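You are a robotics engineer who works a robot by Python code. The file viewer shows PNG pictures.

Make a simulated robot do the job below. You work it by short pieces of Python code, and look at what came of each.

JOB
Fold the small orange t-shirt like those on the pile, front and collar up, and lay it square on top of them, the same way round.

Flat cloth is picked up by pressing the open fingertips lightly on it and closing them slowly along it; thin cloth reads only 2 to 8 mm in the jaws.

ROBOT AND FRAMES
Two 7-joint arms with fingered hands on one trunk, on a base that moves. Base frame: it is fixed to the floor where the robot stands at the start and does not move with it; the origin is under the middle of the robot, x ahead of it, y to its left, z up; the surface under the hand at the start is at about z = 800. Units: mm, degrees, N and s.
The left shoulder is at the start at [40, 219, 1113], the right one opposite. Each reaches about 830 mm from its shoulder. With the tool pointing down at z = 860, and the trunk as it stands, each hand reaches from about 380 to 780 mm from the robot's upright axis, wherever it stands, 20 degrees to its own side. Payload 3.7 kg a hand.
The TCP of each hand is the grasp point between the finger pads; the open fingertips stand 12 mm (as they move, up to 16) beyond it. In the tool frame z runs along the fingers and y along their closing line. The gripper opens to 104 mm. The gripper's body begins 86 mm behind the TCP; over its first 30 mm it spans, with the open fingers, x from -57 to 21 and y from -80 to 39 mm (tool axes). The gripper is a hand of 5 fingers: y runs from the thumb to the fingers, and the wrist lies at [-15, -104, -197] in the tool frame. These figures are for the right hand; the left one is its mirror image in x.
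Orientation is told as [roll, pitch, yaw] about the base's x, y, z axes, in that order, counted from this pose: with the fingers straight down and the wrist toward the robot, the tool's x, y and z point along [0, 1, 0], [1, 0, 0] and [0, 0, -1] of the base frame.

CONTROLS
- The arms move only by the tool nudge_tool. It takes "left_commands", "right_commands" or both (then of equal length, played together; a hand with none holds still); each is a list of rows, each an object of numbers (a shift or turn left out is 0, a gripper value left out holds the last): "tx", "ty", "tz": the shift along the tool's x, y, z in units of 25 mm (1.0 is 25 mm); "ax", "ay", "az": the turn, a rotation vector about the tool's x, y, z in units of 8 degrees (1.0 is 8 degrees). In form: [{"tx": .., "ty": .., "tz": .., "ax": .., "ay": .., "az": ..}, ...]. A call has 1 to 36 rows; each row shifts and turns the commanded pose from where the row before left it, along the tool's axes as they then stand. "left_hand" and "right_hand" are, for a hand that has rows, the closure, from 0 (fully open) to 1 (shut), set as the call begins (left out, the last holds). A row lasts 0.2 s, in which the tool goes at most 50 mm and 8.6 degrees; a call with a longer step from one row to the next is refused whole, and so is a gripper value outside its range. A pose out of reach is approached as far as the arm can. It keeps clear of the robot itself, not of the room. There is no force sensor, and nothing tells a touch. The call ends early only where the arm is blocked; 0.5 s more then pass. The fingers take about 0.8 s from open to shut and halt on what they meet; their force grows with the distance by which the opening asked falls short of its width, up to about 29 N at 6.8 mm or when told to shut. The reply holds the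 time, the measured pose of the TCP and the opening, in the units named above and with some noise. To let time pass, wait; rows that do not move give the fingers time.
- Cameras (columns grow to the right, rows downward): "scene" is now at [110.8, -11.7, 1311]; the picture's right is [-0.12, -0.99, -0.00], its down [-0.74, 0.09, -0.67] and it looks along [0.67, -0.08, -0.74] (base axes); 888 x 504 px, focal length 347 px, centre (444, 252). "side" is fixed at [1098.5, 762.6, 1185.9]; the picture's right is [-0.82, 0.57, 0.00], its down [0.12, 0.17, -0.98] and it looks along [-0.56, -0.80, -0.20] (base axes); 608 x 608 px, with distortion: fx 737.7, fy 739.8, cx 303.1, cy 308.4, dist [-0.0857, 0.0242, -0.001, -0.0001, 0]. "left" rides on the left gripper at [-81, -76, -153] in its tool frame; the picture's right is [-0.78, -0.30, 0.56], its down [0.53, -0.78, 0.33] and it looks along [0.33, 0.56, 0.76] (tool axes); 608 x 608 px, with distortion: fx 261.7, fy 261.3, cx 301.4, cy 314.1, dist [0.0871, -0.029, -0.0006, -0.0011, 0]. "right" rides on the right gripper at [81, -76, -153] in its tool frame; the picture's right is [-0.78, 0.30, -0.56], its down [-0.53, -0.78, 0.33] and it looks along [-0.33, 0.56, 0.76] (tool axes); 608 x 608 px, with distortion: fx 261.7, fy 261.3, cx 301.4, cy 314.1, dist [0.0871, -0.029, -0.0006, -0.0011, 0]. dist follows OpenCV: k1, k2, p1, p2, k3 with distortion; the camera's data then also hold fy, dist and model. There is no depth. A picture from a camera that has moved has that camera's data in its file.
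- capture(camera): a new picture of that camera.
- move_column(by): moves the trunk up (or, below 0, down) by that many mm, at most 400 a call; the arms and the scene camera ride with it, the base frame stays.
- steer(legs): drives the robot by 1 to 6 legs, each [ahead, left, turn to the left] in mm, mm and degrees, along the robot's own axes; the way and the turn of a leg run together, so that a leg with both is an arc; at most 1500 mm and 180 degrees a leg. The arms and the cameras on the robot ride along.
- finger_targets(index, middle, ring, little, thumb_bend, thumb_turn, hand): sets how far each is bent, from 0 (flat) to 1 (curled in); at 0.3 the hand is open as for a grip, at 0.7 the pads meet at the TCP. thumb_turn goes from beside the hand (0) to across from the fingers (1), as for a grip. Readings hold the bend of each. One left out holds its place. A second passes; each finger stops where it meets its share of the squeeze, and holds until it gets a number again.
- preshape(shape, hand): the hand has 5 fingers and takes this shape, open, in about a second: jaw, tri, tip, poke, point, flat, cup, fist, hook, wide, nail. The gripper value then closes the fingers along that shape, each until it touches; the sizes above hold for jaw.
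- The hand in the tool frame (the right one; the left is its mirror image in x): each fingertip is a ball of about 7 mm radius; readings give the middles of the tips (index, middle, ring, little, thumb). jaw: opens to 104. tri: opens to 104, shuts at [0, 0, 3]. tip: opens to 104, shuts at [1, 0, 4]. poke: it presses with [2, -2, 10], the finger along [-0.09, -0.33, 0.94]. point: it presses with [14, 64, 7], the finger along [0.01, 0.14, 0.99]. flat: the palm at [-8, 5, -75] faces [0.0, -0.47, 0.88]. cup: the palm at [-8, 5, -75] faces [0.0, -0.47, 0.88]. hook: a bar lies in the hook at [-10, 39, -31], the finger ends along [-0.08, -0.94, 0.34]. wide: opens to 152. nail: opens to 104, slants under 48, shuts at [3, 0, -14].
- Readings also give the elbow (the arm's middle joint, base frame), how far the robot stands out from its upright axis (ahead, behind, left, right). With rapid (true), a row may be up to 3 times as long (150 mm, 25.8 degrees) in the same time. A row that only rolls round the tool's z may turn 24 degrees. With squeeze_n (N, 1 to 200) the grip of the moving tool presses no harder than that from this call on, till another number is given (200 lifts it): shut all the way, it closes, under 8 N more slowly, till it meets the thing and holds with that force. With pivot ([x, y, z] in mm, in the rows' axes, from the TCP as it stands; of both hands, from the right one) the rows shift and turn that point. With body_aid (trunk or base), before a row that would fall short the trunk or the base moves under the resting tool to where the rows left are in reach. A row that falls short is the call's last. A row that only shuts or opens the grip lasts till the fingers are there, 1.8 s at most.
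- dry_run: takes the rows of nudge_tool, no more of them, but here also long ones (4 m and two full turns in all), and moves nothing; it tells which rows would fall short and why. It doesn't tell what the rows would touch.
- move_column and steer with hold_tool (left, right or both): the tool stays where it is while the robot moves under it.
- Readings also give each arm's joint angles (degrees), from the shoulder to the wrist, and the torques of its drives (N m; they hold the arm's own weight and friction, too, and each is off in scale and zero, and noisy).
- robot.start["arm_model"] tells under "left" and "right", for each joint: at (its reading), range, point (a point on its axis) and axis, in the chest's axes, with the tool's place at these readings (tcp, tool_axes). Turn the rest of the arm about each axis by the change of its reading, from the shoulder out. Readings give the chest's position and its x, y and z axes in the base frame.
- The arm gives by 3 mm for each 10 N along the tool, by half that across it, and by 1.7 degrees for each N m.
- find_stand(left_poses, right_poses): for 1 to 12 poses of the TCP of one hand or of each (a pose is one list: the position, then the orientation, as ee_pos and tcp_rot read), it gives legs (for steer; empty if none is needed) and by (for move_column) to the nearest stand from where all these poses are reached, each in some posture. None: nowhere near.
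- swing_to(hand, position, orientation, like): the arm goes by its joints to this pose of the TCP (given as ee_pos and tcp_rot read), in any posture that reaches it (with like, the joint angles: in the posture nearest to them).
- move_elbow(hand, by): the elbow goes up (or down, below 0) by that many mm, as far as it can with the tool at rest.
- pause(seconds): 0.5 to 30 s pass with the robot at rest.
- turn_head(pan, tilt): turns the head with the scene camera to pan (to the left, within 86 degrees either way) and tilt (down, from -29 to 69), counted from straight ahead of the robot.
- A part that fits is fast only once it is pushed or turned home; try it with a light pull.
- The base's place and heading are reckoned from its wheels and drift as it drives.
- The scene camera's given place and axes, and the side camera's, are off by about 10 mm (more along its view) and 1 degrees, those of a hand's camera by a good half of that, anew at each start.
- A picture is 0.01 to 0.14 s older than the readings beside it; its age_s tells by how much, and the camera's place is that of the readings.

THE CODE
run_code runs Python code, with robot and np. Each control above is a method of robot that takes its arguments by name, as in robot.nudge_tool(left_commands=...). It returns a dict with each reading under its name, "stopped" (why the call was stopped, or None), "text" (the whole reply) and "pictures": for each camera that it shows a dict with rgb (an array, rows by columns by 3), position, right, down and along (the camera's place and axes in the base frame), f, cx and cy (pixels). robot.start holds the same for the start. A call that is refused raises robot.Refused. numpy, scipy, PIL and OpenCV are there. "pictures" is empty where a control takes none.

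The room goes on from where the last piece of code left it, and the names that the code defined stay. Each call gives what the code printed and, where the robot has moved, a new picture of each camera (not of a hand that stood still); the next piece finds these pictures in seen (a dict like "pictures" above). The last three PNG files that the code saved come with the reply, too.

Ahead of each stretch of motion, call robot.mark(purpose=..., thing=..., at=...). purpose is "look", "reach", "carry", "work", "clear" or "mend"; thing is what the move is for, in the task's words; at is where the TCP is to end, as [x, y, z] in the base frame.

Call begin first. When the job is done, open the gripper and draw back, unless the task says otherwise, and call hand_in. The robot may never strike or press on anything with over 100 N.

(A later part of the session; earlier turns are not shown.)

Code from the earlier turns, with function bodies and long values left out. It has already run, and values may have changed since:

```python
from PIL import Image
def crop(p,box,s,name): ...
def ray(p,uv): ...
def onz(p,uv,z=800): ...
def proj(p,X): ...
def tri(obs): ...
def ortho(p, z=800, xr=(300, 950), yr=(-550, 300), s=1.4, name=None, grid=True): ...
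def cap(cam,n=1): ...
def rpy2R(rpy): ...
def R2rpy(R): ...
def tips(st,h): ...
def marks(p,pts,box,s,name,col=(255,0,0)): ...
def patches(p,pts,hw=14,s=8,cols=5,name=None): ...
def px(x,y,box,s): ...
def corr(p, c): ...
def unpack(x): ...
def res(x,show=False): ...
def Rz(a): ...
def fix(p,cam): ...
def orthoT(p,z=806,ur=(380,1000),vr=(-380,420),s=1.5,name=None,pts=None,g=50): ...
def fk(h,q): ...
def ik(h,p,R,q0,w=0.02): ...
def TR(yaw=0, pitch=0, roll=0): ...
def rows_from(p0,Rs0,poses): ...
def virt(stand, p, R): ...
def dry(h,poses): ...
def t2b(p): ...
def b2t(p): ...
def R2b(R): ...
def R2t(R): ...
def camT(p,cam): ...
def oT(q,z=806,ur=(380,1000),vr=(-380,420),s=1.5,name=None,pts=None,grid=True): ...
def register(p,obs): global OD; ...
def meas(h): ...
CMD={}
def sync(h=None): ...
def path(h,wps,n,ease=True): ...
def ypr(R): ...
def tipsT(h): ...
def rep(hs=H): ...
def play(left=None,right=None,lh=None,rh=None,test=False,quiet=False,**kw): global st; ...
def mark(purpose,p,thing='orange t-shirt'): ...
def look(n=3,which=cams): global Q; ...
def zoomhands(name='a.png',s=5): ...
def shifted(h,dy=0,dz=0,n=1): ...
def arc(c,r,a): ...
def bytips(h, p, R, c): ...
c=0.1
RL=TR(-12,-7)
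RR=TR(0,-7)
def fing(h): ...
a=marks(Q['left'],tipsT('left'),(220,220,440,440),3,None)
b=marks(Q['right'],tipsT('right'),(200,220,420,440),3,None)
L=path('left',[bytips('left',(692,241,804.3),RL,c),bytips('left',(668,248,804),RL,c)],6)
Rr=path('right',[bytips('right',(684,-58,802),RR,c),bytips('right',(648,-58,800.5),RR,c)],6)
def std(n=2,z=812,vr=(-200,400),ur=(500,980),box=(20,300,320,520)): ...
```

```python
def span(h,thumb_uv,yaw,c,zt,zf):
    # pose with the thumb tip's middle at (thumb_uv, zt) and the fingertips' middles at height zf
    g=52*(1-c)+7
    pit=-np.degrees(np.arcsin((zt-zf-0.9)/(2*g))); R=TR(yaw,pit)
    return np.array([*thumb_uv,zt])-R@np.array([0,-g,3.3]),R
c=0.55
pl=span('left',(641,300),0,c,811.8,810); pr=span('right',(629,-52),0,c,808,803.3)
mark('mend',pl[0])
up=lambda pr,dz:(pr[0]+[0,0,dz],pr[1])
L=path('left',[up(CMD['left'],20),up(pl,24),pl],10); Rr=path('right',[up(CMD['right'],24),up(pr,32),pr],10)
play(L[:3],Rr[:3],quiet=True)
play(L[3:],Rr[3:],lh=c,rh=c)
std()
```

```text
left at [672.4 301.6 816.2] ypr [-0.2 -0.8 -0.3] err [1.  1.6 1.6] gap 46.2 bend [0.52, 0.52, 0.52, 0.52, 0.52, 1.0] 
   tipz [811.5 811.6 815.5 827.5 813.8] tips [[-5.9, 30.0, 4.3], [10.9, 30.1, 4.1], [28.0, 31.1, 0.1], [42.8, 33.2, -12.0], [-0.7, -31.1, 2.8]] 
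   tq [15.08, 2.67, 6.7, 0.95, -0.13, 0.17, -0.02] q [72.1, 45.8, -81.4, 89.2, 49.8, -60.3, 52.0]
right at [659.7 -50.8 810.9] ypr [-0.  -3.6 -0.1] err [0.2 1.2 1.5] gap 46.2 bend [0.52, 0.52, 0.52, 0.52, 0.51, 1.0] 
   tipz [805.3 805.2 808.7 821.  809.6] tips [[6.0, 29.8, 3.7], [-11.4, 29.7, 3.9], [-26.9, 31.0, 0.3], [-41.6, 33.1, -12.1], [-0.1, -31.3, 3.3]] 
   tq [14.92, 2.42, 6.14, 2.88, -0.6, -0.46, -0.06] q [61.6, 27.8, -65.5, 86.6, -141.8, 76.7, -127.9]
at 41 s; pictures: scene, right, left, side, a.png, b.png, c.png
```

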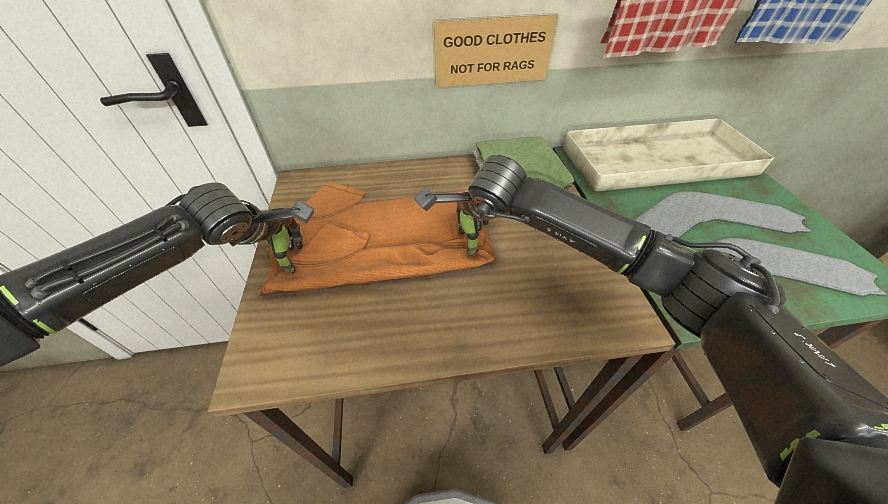

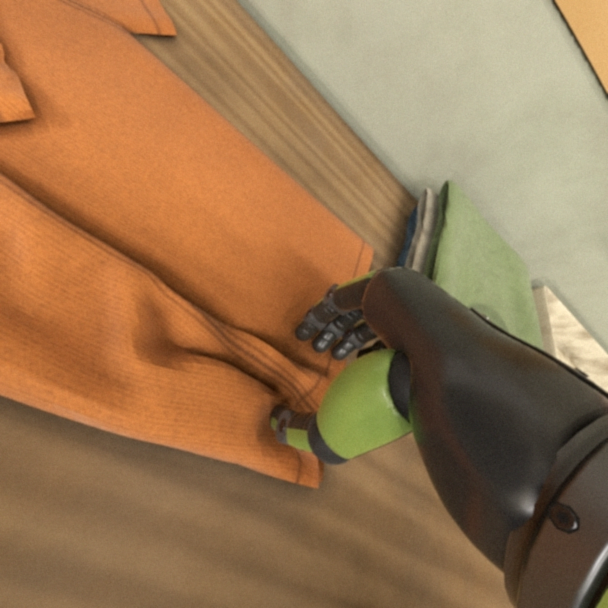

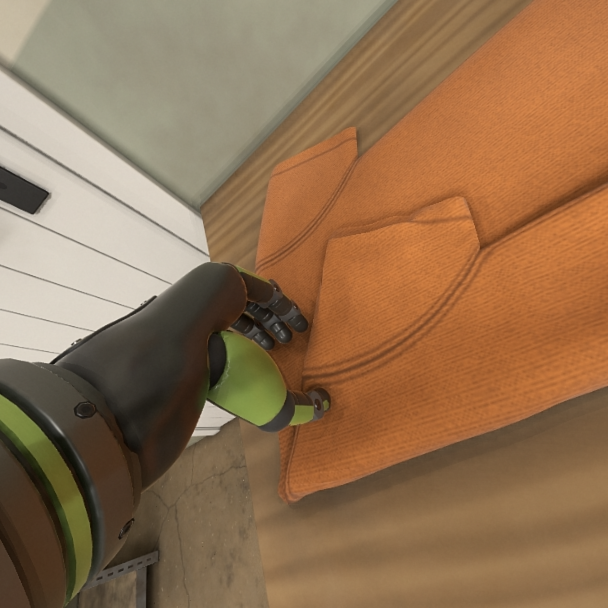

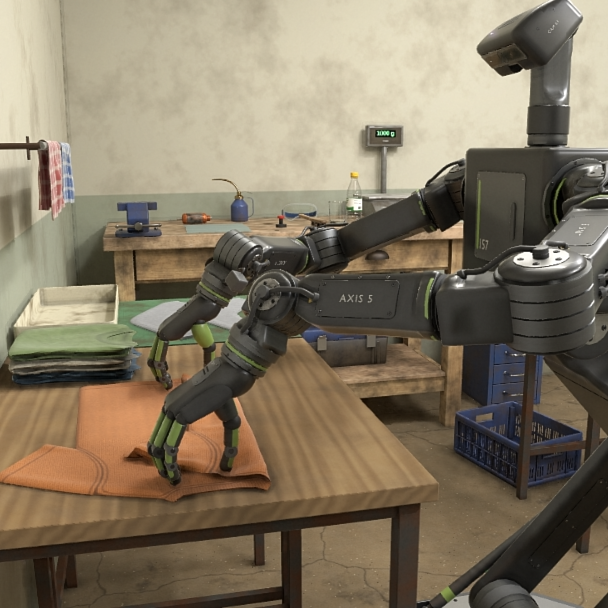

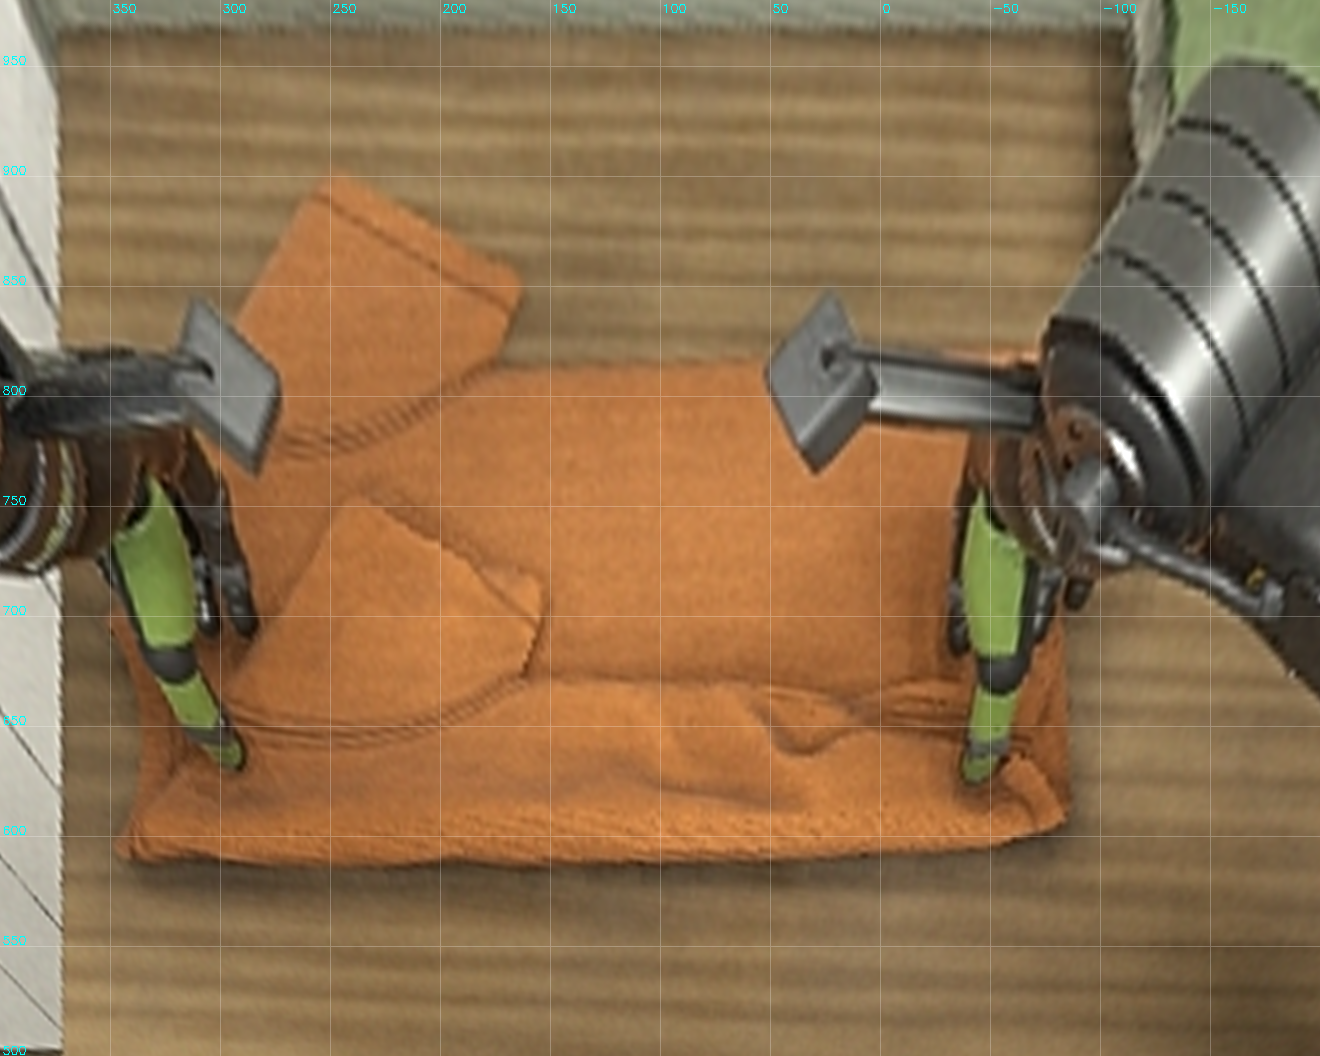

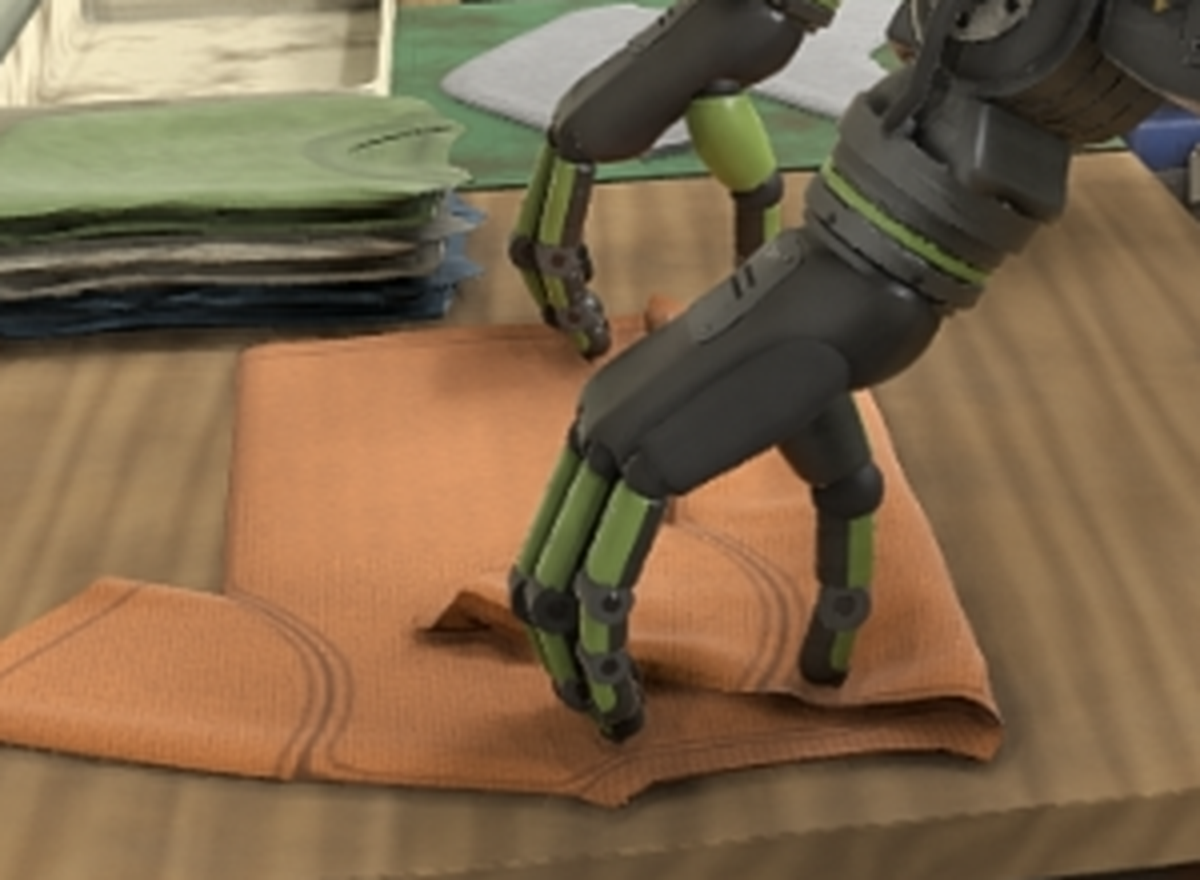

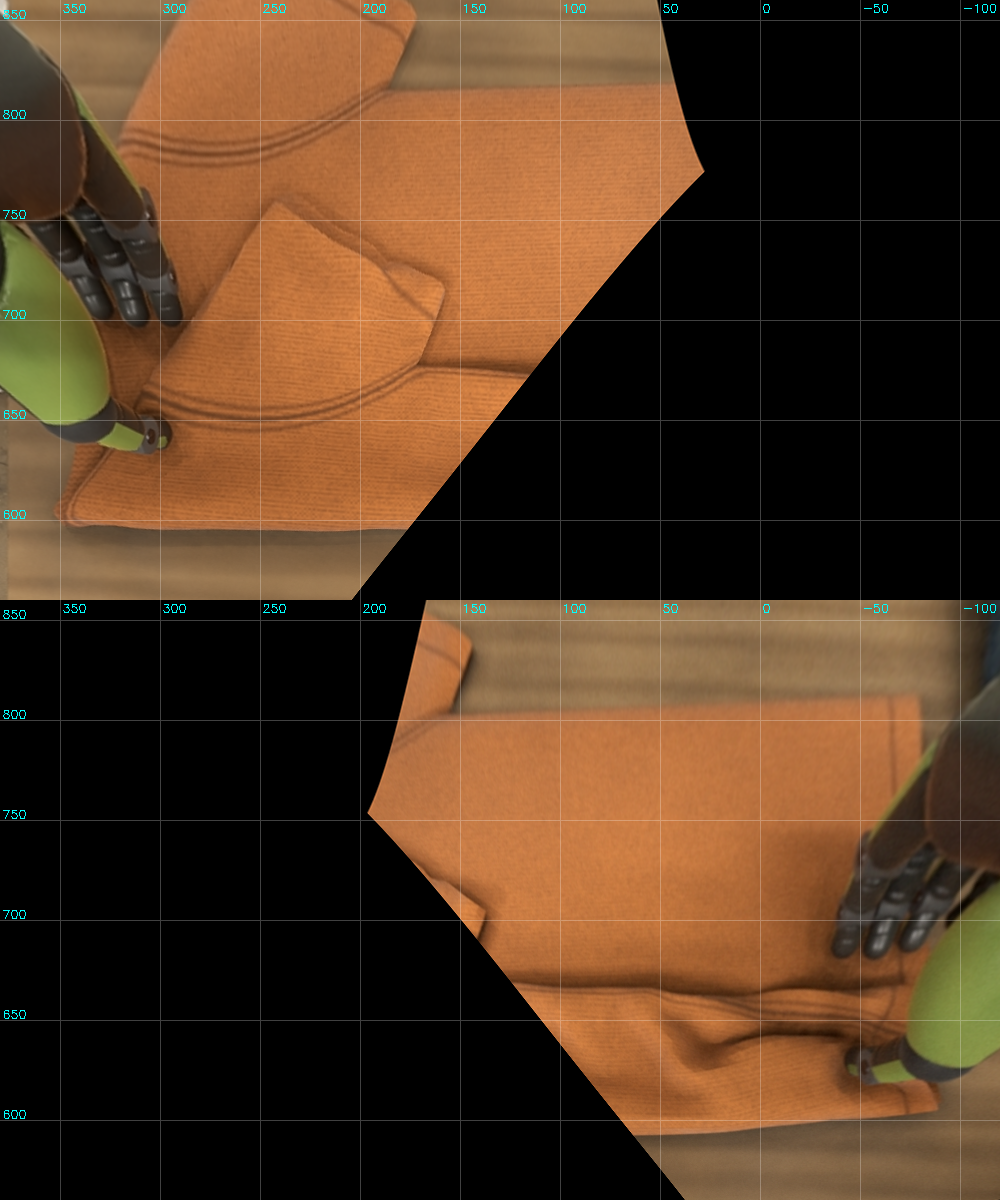

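```python
play([span('left',(641,300),0,c,810.8,808.8)],[span('right',(629,-52),0,c,806.3,801.8)])
for c,ul,ur_,zt in((0.42,631,618,805.5),(0.29,621,607,804.5)):
    play([span('left',(ul,301),0,c,810.8,808.8)],[span('right',(ur_,-52),0,c,zt,801.8)],lh=c,rh=c)
std()
```

```text
left at [672.7 301.4 815.9] ypr [-0.2 -0.8 -0.2] err [1.2 1.4 2.4] gap 47.3 bend [0.52, 0.52, 0.52, 0.52, 0.52, 1.0] 
   tipz [811.8 811.3 815.3 827.3 813.5] tips [[-6.3, 30.9, 3.7], [10.9, 30.1, 4.1], [28.0, 31.1, 0.1], [42.8, 33.2, -12.0], [-0.7, -31.1, 2.8]] 
   tq [14.71, 2.41, 6.53, 0.81, -0.11, 0.27, -0.02] q [72.1, 45.7, -81.5, 89.0, 49.9, -60.3, 52.0]
right at [659.6 -51.1 809.9] ypr [-0.  -3.5 -0.1] err [0.1 0.9 2.1] gap 46.6 bend [0.52, 0.52, 0.52, 0.52, 0.52, 1.0] 
   tipz [804.4 804.2 807.8 820.  808.5] tips [[6.1, 31.4, 3.6], [-11.4, 29.7, 3.9], [-26.9, 31.0, 0.3], [-41.6, 33.1, -12.1], [-0.1, -31.3, 3.3]] 
   tq [14.19, 2.16, 5.51, 2.44, -0.49, -0.28, -0.11] q [61.5, 27.9, -65.5, 86.6, -142.0, 76.5, -127.9]
left at [668.7 302.  815.5] ypr [-0.2 -0.7 -0.2] err [0.5 1.  2. ] gap 64.9 bend [0.45, 0.46, 0.47, 0.46, 0.45, 0.99] 
   tipz [812.1 811.3 815.  827.1 812.9] tips [[-6.1, 40.1, 2.9], [11.8, 39.0, 3.7], [27.7, 37.8, -0.1], [43.4, 40.2, -12.2], [0.1, -42.5, 3.1]] 
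   tq [14.6, 2.92, 6.69, 0.21, -0.44, 0.31, -0.02] q [71.8, 46.3, -81.4, 90.0, 49.5, -60.4, 52.4]
right at [654.6 -51.4 808.8] ypr [-0.  -2.2 -0.4] err [-0.7  0.6  1.4] gap 63.2 bend [0.45, 0.45, 0.47, 0.47, 0.47, 1.0] 
   tipz [803.6 803.3 807.9 819.7 807.4] tips [[6.3, 40.5, 3.6], [-12.0, 39.4, 4.1], [-28.2, 37.4, -0.3], [-43.0, 39.7, -12.1], [0.3, -41.0, 3.0]] 
   tq [14.64, 1.59, 5.35, 1.8, -0.56, -0.39, -0.06] q [60.8, 28.7, -65.9, 88.8, -143.7, 76.4, -126.4]
left at [665.4 302.  815.7] ypr [-0.2 -0.7 -0.3] err [0.4 1.  2.2] gap 67.0 bend [0.43, 0.44, 0.43, 0.44, 0.46, 0.99] 
   tipz [810.7 811.2 813.4 828.1 812.8] tips [[-6.1, 43.7, 4.5], [10.4, 43.5, 3.9], [27.3, 42.6, 1.6], [42.1, 43.5, -13.2], [-0.5, -41.6, 3.4]] 
   tq [14.16, 2.82, 6.18, 0.22, -0.12, 0.03, -0.06] q [72.6, 46.9, -82.7, 91.0, 49.7, -60.1, 53.4]
right at [651.2 -51.2 808.6] ypr [-0.  -1.2 -0. ] err [0.2 0.8 1.7] gap 70.7 bend [0.43, 0.43, 0.42, 0.43, 0.44, 0.99] 
   tipz [803.5 804.4 807.6 820.5 806. ] tips [[5.7, 43.2, 4.2], [-11.2, 42.9, 3.3], [-28.2, 43.1, 0.1], [-43.5, 44.5, -12.8], [0.5, -42.2, 3.5]] 
   tq [13.56, 2.18, 5.11, 2.06, -0.34, -0.29, -0.14] q [60.2, 29.6, -65.9, 90.7, -144.6, 76.1, -125.3]
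at 45 s; pictures: scene, right, left, side, a.png, b.png, c.png
```

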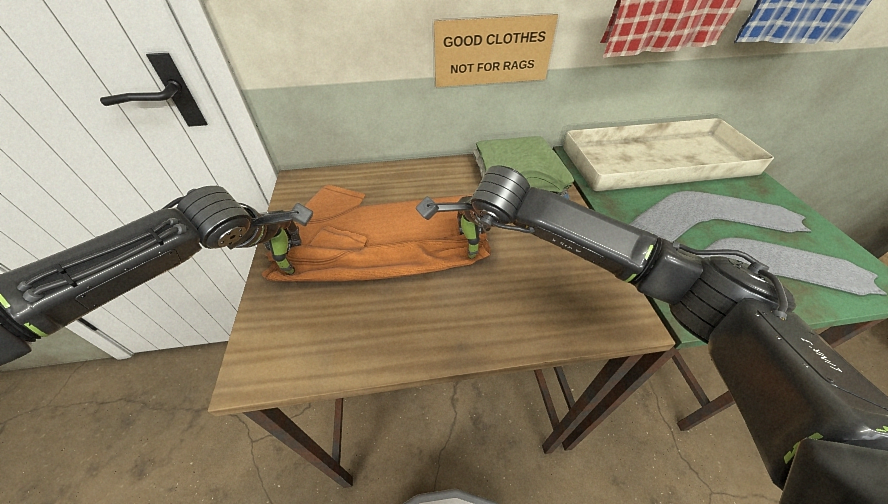

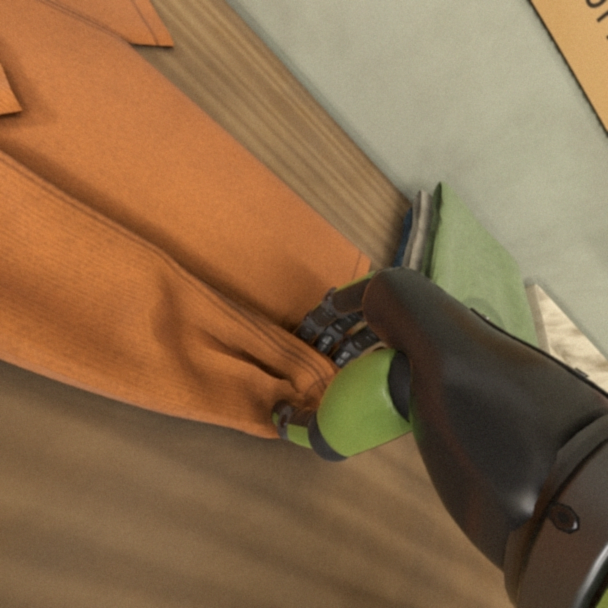

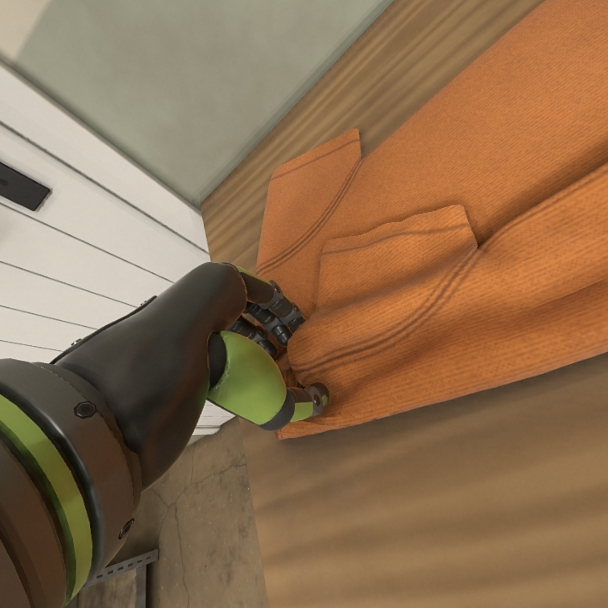

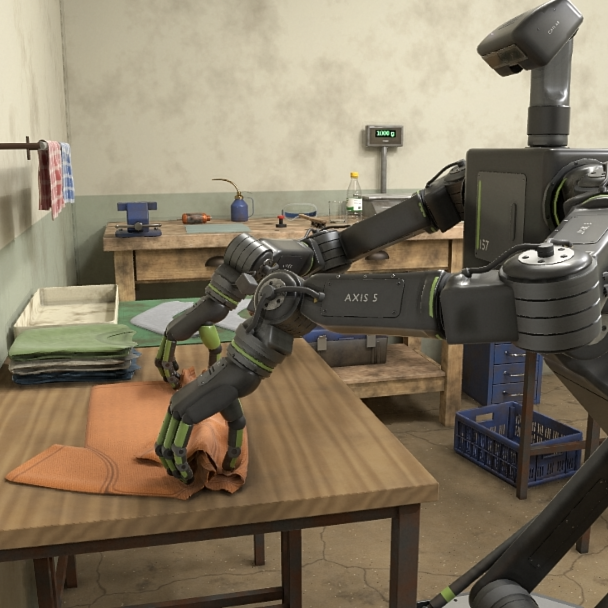

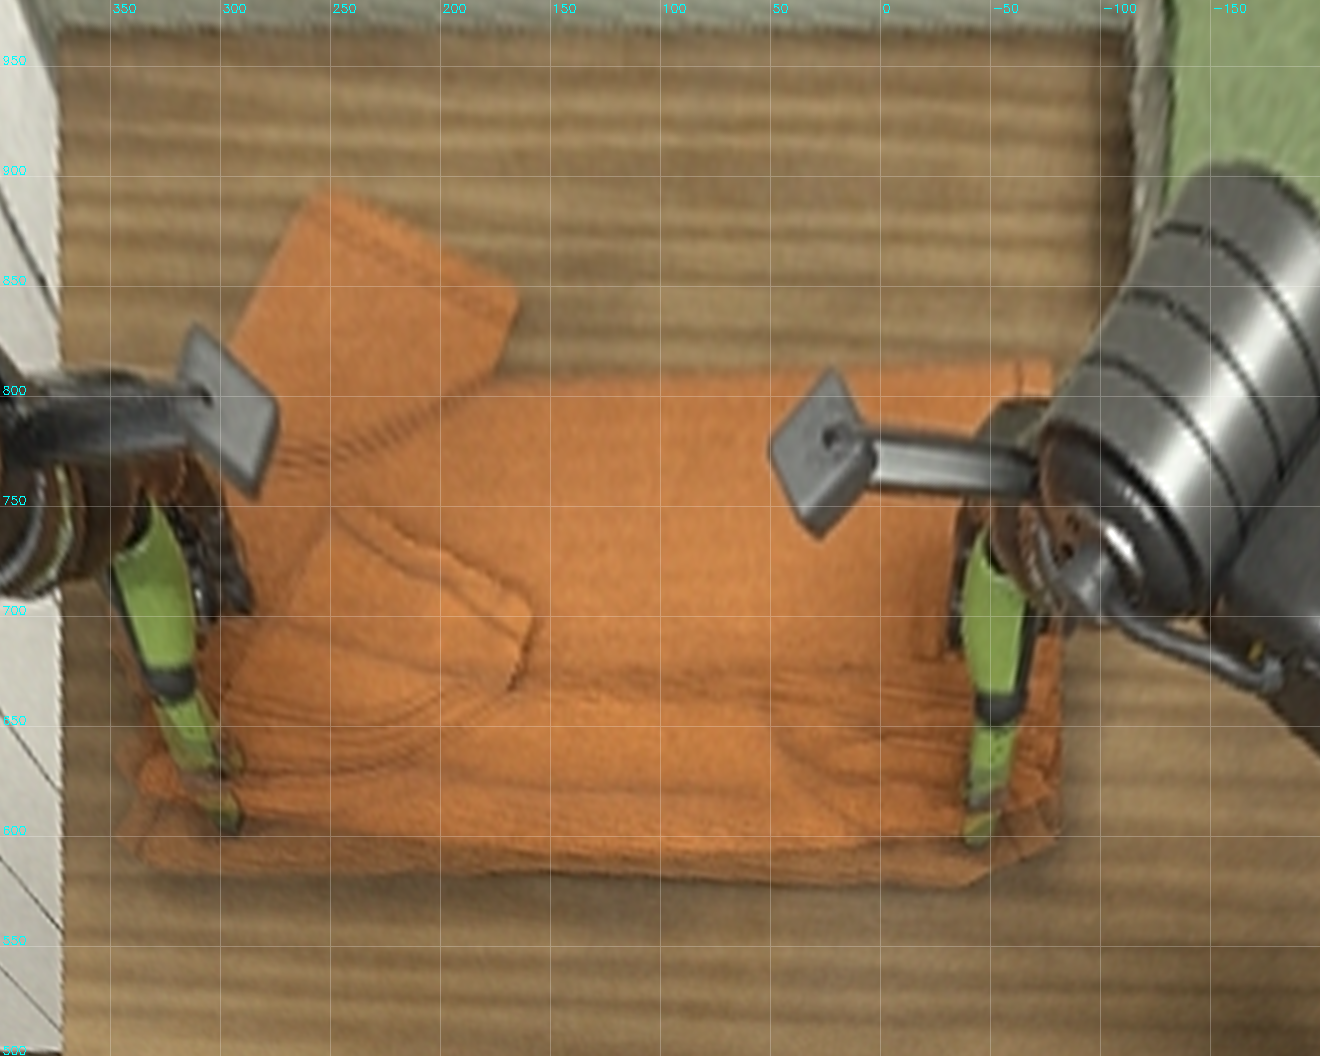

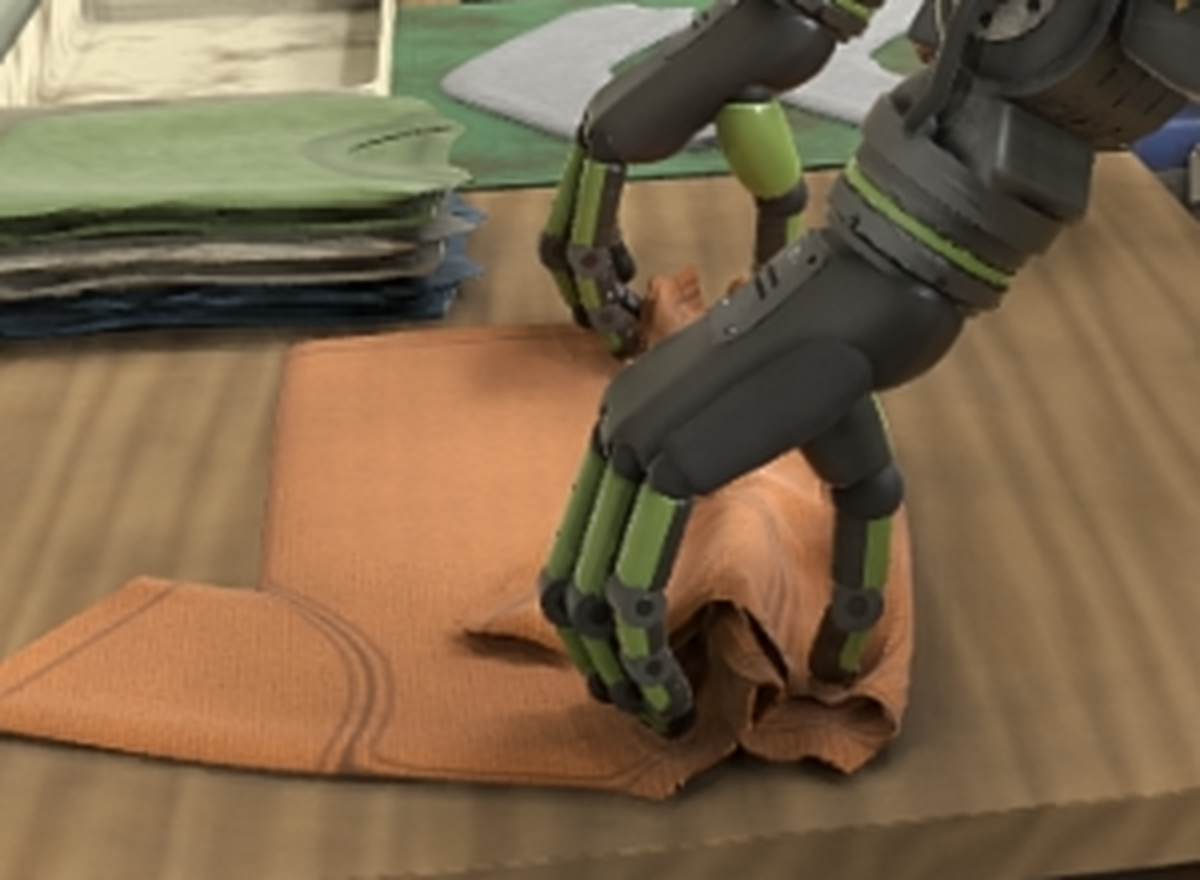

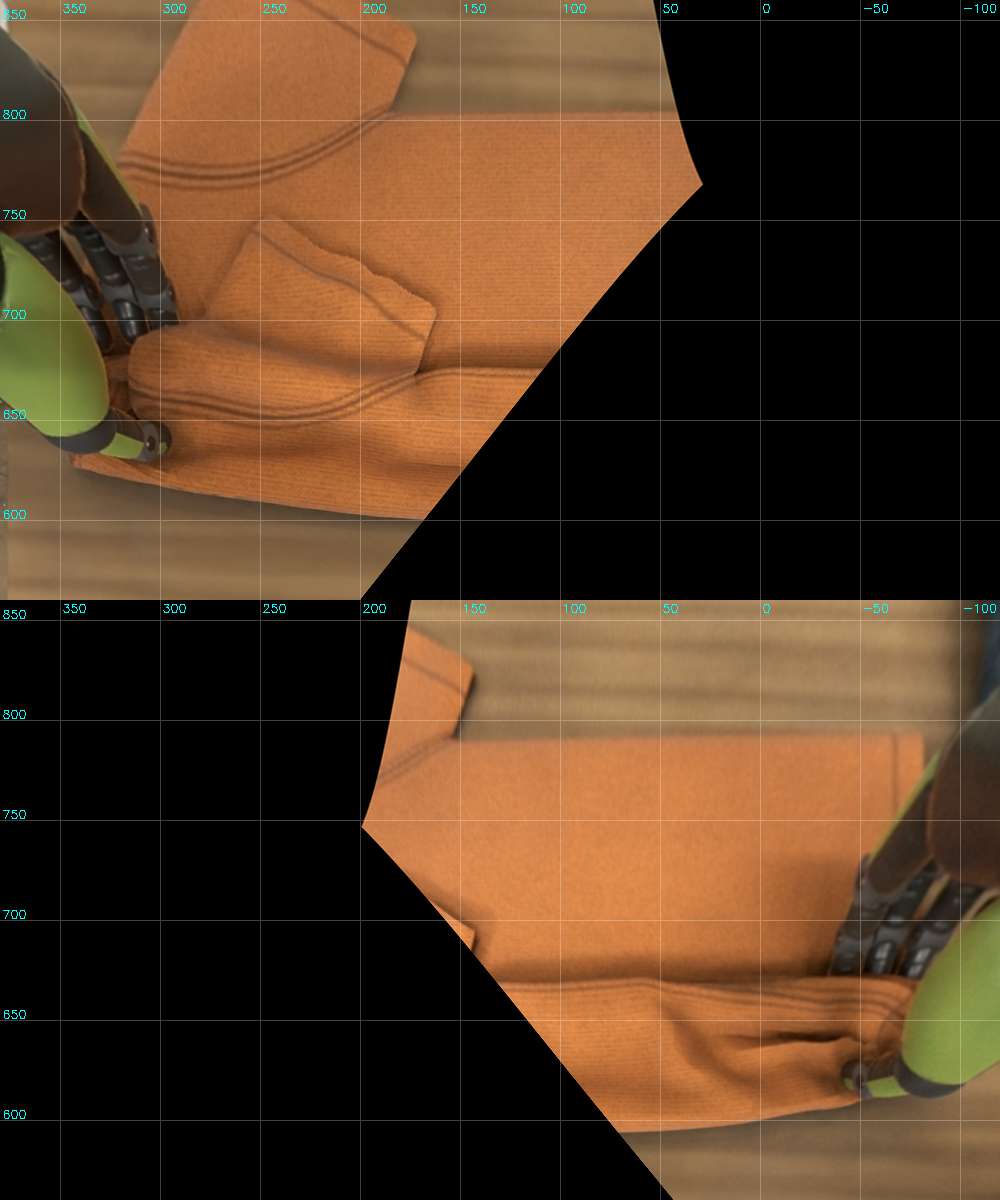

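```python
r=robot.capture(camera='side'); print(r.keys())
st=robot.pause(seconds=0.5); rep(); print(st['time_s'])
std(1)
```

```text
dict_keys(['stopped', 'text', 'taken', 'pictures'])
left at [665.9 302.  815.8] ypr [-0.2 -0.8 -0.3] err [0.9 1.  2.3] gap 39.4 bend [0.55, 0.56, 0.6, 0.6, 0.55, 1.0] 
   tipz [811.  811.7 814.7 826.8 813. ] tips [[-6.0, 25.7, 4.5], [10.7, 26.9, 3.7], [26.9, 21.7, 0.7], [42.4, 21.9, -11.5], [-1.7, -26.4, 3.2]] 
   tq [13.76, 3.16, 5.92, 0.72, -0.06, -0.02, -0.04] q [72.7, 46.9, -82.7, 90.9, 49.8, -60.2, 53.3]
right at [650.9 -50.3 808.9] ypr [ 0.1 -1.3  0. ] err [-0.1  1.7  2. ] gap 37.4 bend [0.56, 0.57, 0.6, 0.61, 0.55, 1.0] 
   tipz [804.9 804.1 807.7 820.7 806.1] tips [[6.1, 25.0, 3.4], [-11.0, 23.4, 4.3], [-28.0, 19.6, 0.8], [-43.7, 21.7, -12.3], [-0.3, -28.2, 3.4]] 
   tq [13.2, 2.28, 5.08, 1.95, -0.55, -0.22, -0.03] q [60.2, 29.6, -65.9, 90.9, -144.6, 76.2, -125.2]
45.9
at 46 s; pictures: scene, side, a.png, b.png, c.png
```

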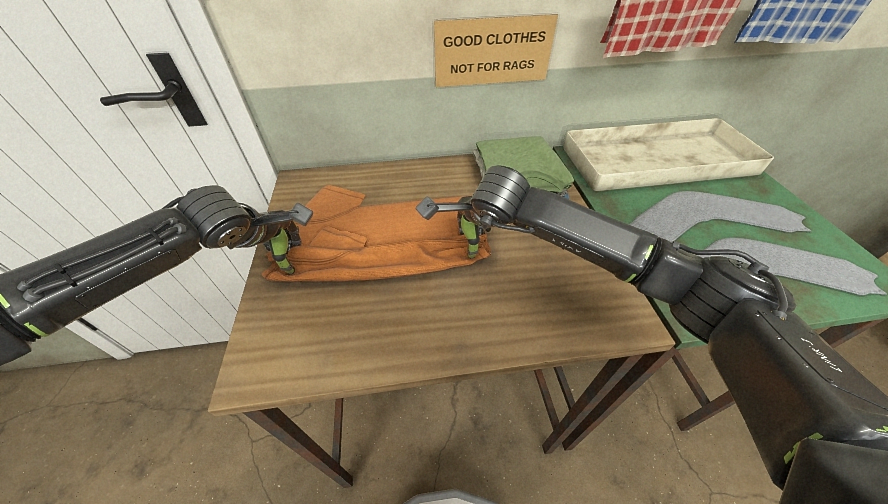

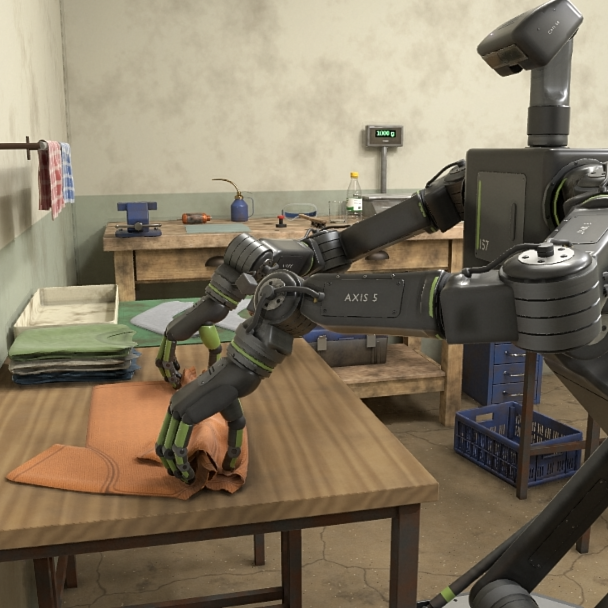

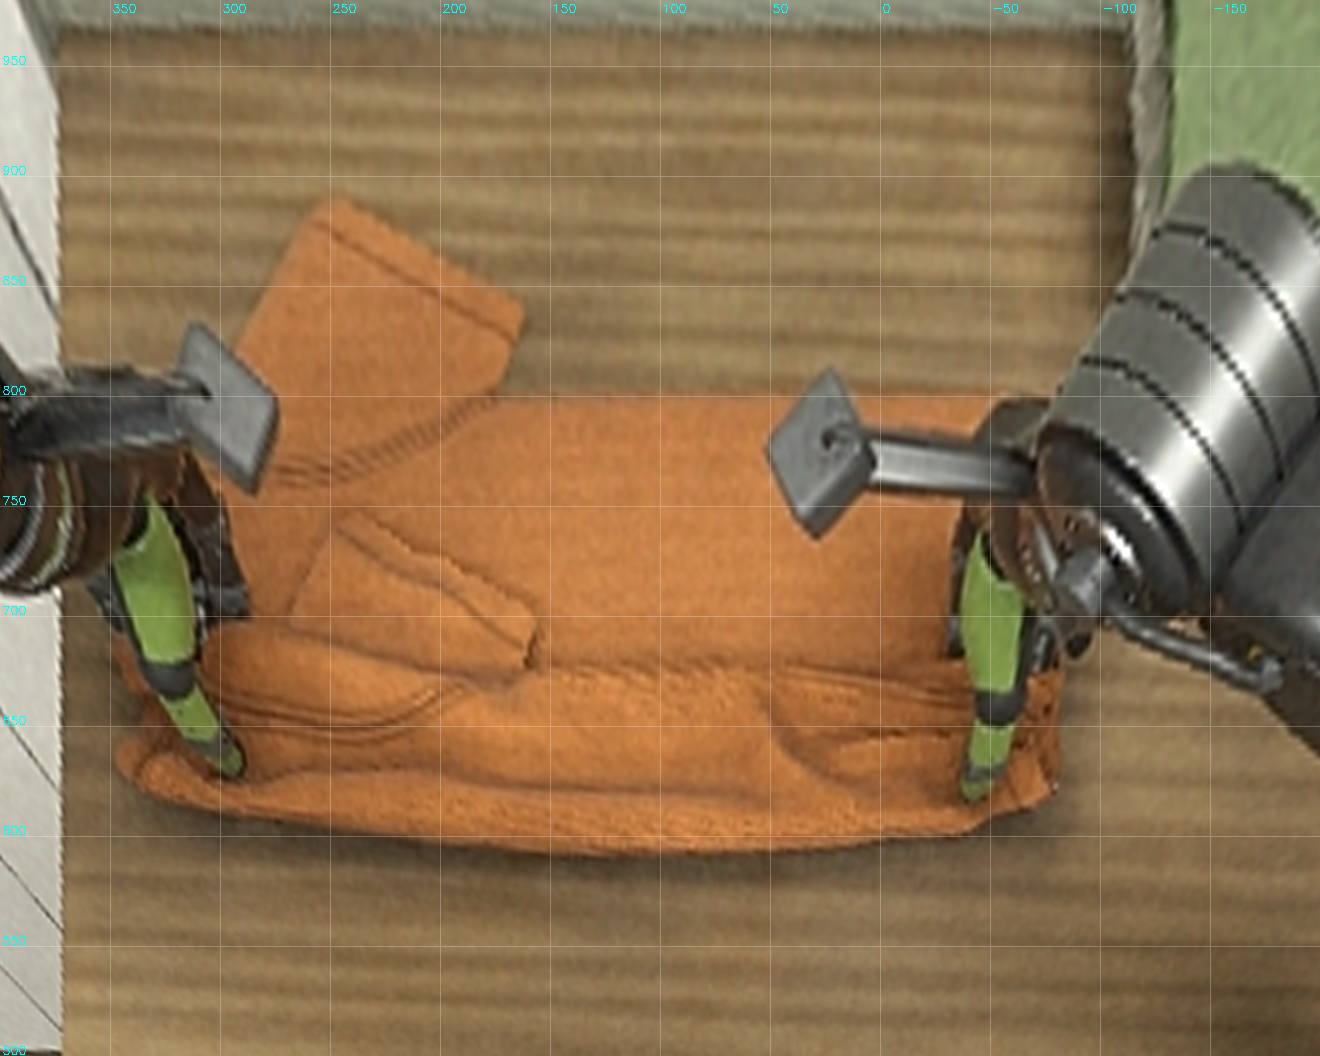

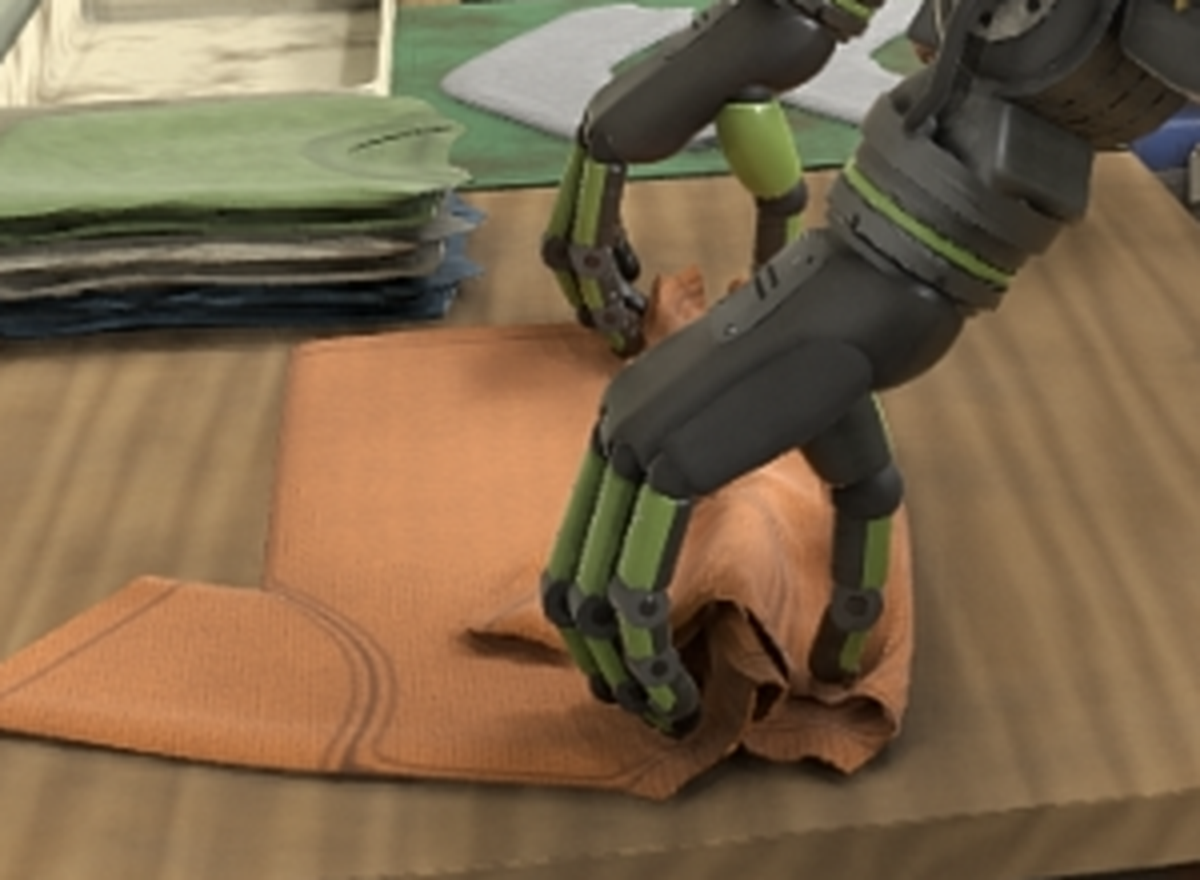

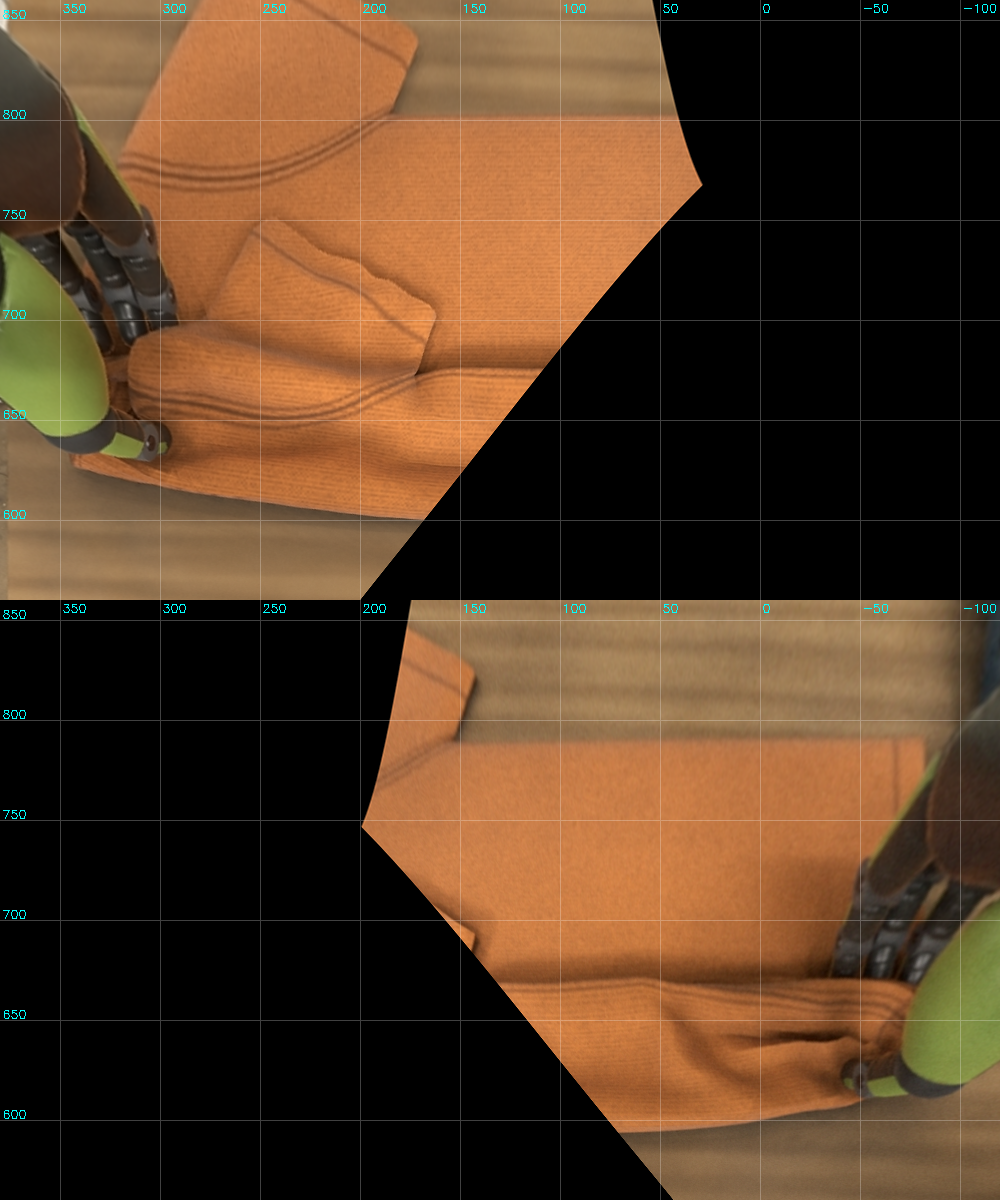

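```python
pl=span('left',(599,302),0,0,809.8,808.8); pr=span('right',(585,-52),0,0,803,801.8)
play(path('left',[pl],3),path('right',[pr],3),lh=0,rh=0)
play(path('left',[up(pl,45)],4),path('right',[up(pr,45)],4))
std(1)
```

```text
left at [658.4 303.2 813.3] ypr [ 0.1 -0.  -0.1] err [0.4 1.2 0.3] gap 101.7 bend [0.3, 0.26, 0.3, 0.31, 0.18, 0.97] 
   tipz [810.7 811.1 813.9 832.1 813.3] tips [[-5.5, 59.0, 2.6], [11.3, 66.9, 2.2], [27.9, 59.1, -0.6], [42.8, 56.1, -18.9], [0.2, -63.1, 0.0]] 
   tq [15.28, 4.11, 7.34, 0.97, -0.42, 0.18, 0.01] q [71.9, 48.1, -82.8, 93.5, 47.6, -60.3, 55.5]
right at [644.5 -50.9 806.6] ypr [ 0.1 -0.1 -0.2] err [0.5 1.1 0.5] gap 101.0 bend [0.3, 0.26, 0.3, 0.33, 0.15, 0.97] 
   tipz [803.8 804.3 806.9 825.1 805.4] tips [[5.9, 58.2, 2.7], [-10.9, 67.5, 2.2], [-28.6, 59.0, -0.3], [-42.3, 55.8, -18.4], [0.3, -60.9, 1.3]] 
   tq [14.69, 2.69, 5.95, 3.08, -0.66, -0.32, -0.04] q [59.3, 30.6, -66.4, 93.5, -146.4, 76.3, -123.6]
left at [658.3 303.5 857.4] ypr [ 0.1 -0.2 -0.1] err [ 0.3  1.5 -0.6] gap 101.3 bend [0.32, 0.3, 0.3, 0.3, 0.3, 0.97] 
   tipz [854.8 853.2 857.7 876.  856.8] tips [[-6.2, 58.3, 2.4], [11.6, 59.2, 4.0], [27.9, 59.1, -0.6], [42.8, 56.1, -18.9], [0.1, -60.3, 0.8]] 
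   tq [16.81, 2.52, 8.3, 0.56, -0.47, 0.42, -0.02] q [75.8, 49.0, -80.3, 95.6, 52.0, -65.4, 53.1]
right at [644.3 -50.5 852. ] ypr [ 0.1 -0.1 -0.2] err [0.2 1.5 0.9] gap 98.6 bend [0.3, 0.3, 0.3, 0.3, 0.34, 0.97] 
   tipz [849.2 848.5 852.3 870.6 850.5] tips [[5.9, 58.2, 2.7], [-10.5, 59.0, 3.4], [-28.6, 59.0, -0.3], [-43.5, 57.1, -18.5], [0.7, -59.2, 1.6]] 
   tq [14.8, 1.63, 5.89, 1.66, -0.7, -0.45, -0.03] q [63.7, 31.1, -64.8, 96.0, -142.3, 81.3, -124.3]
at 48 s; pictures: scene, right, left, side, a.png, b.png, c.png
```

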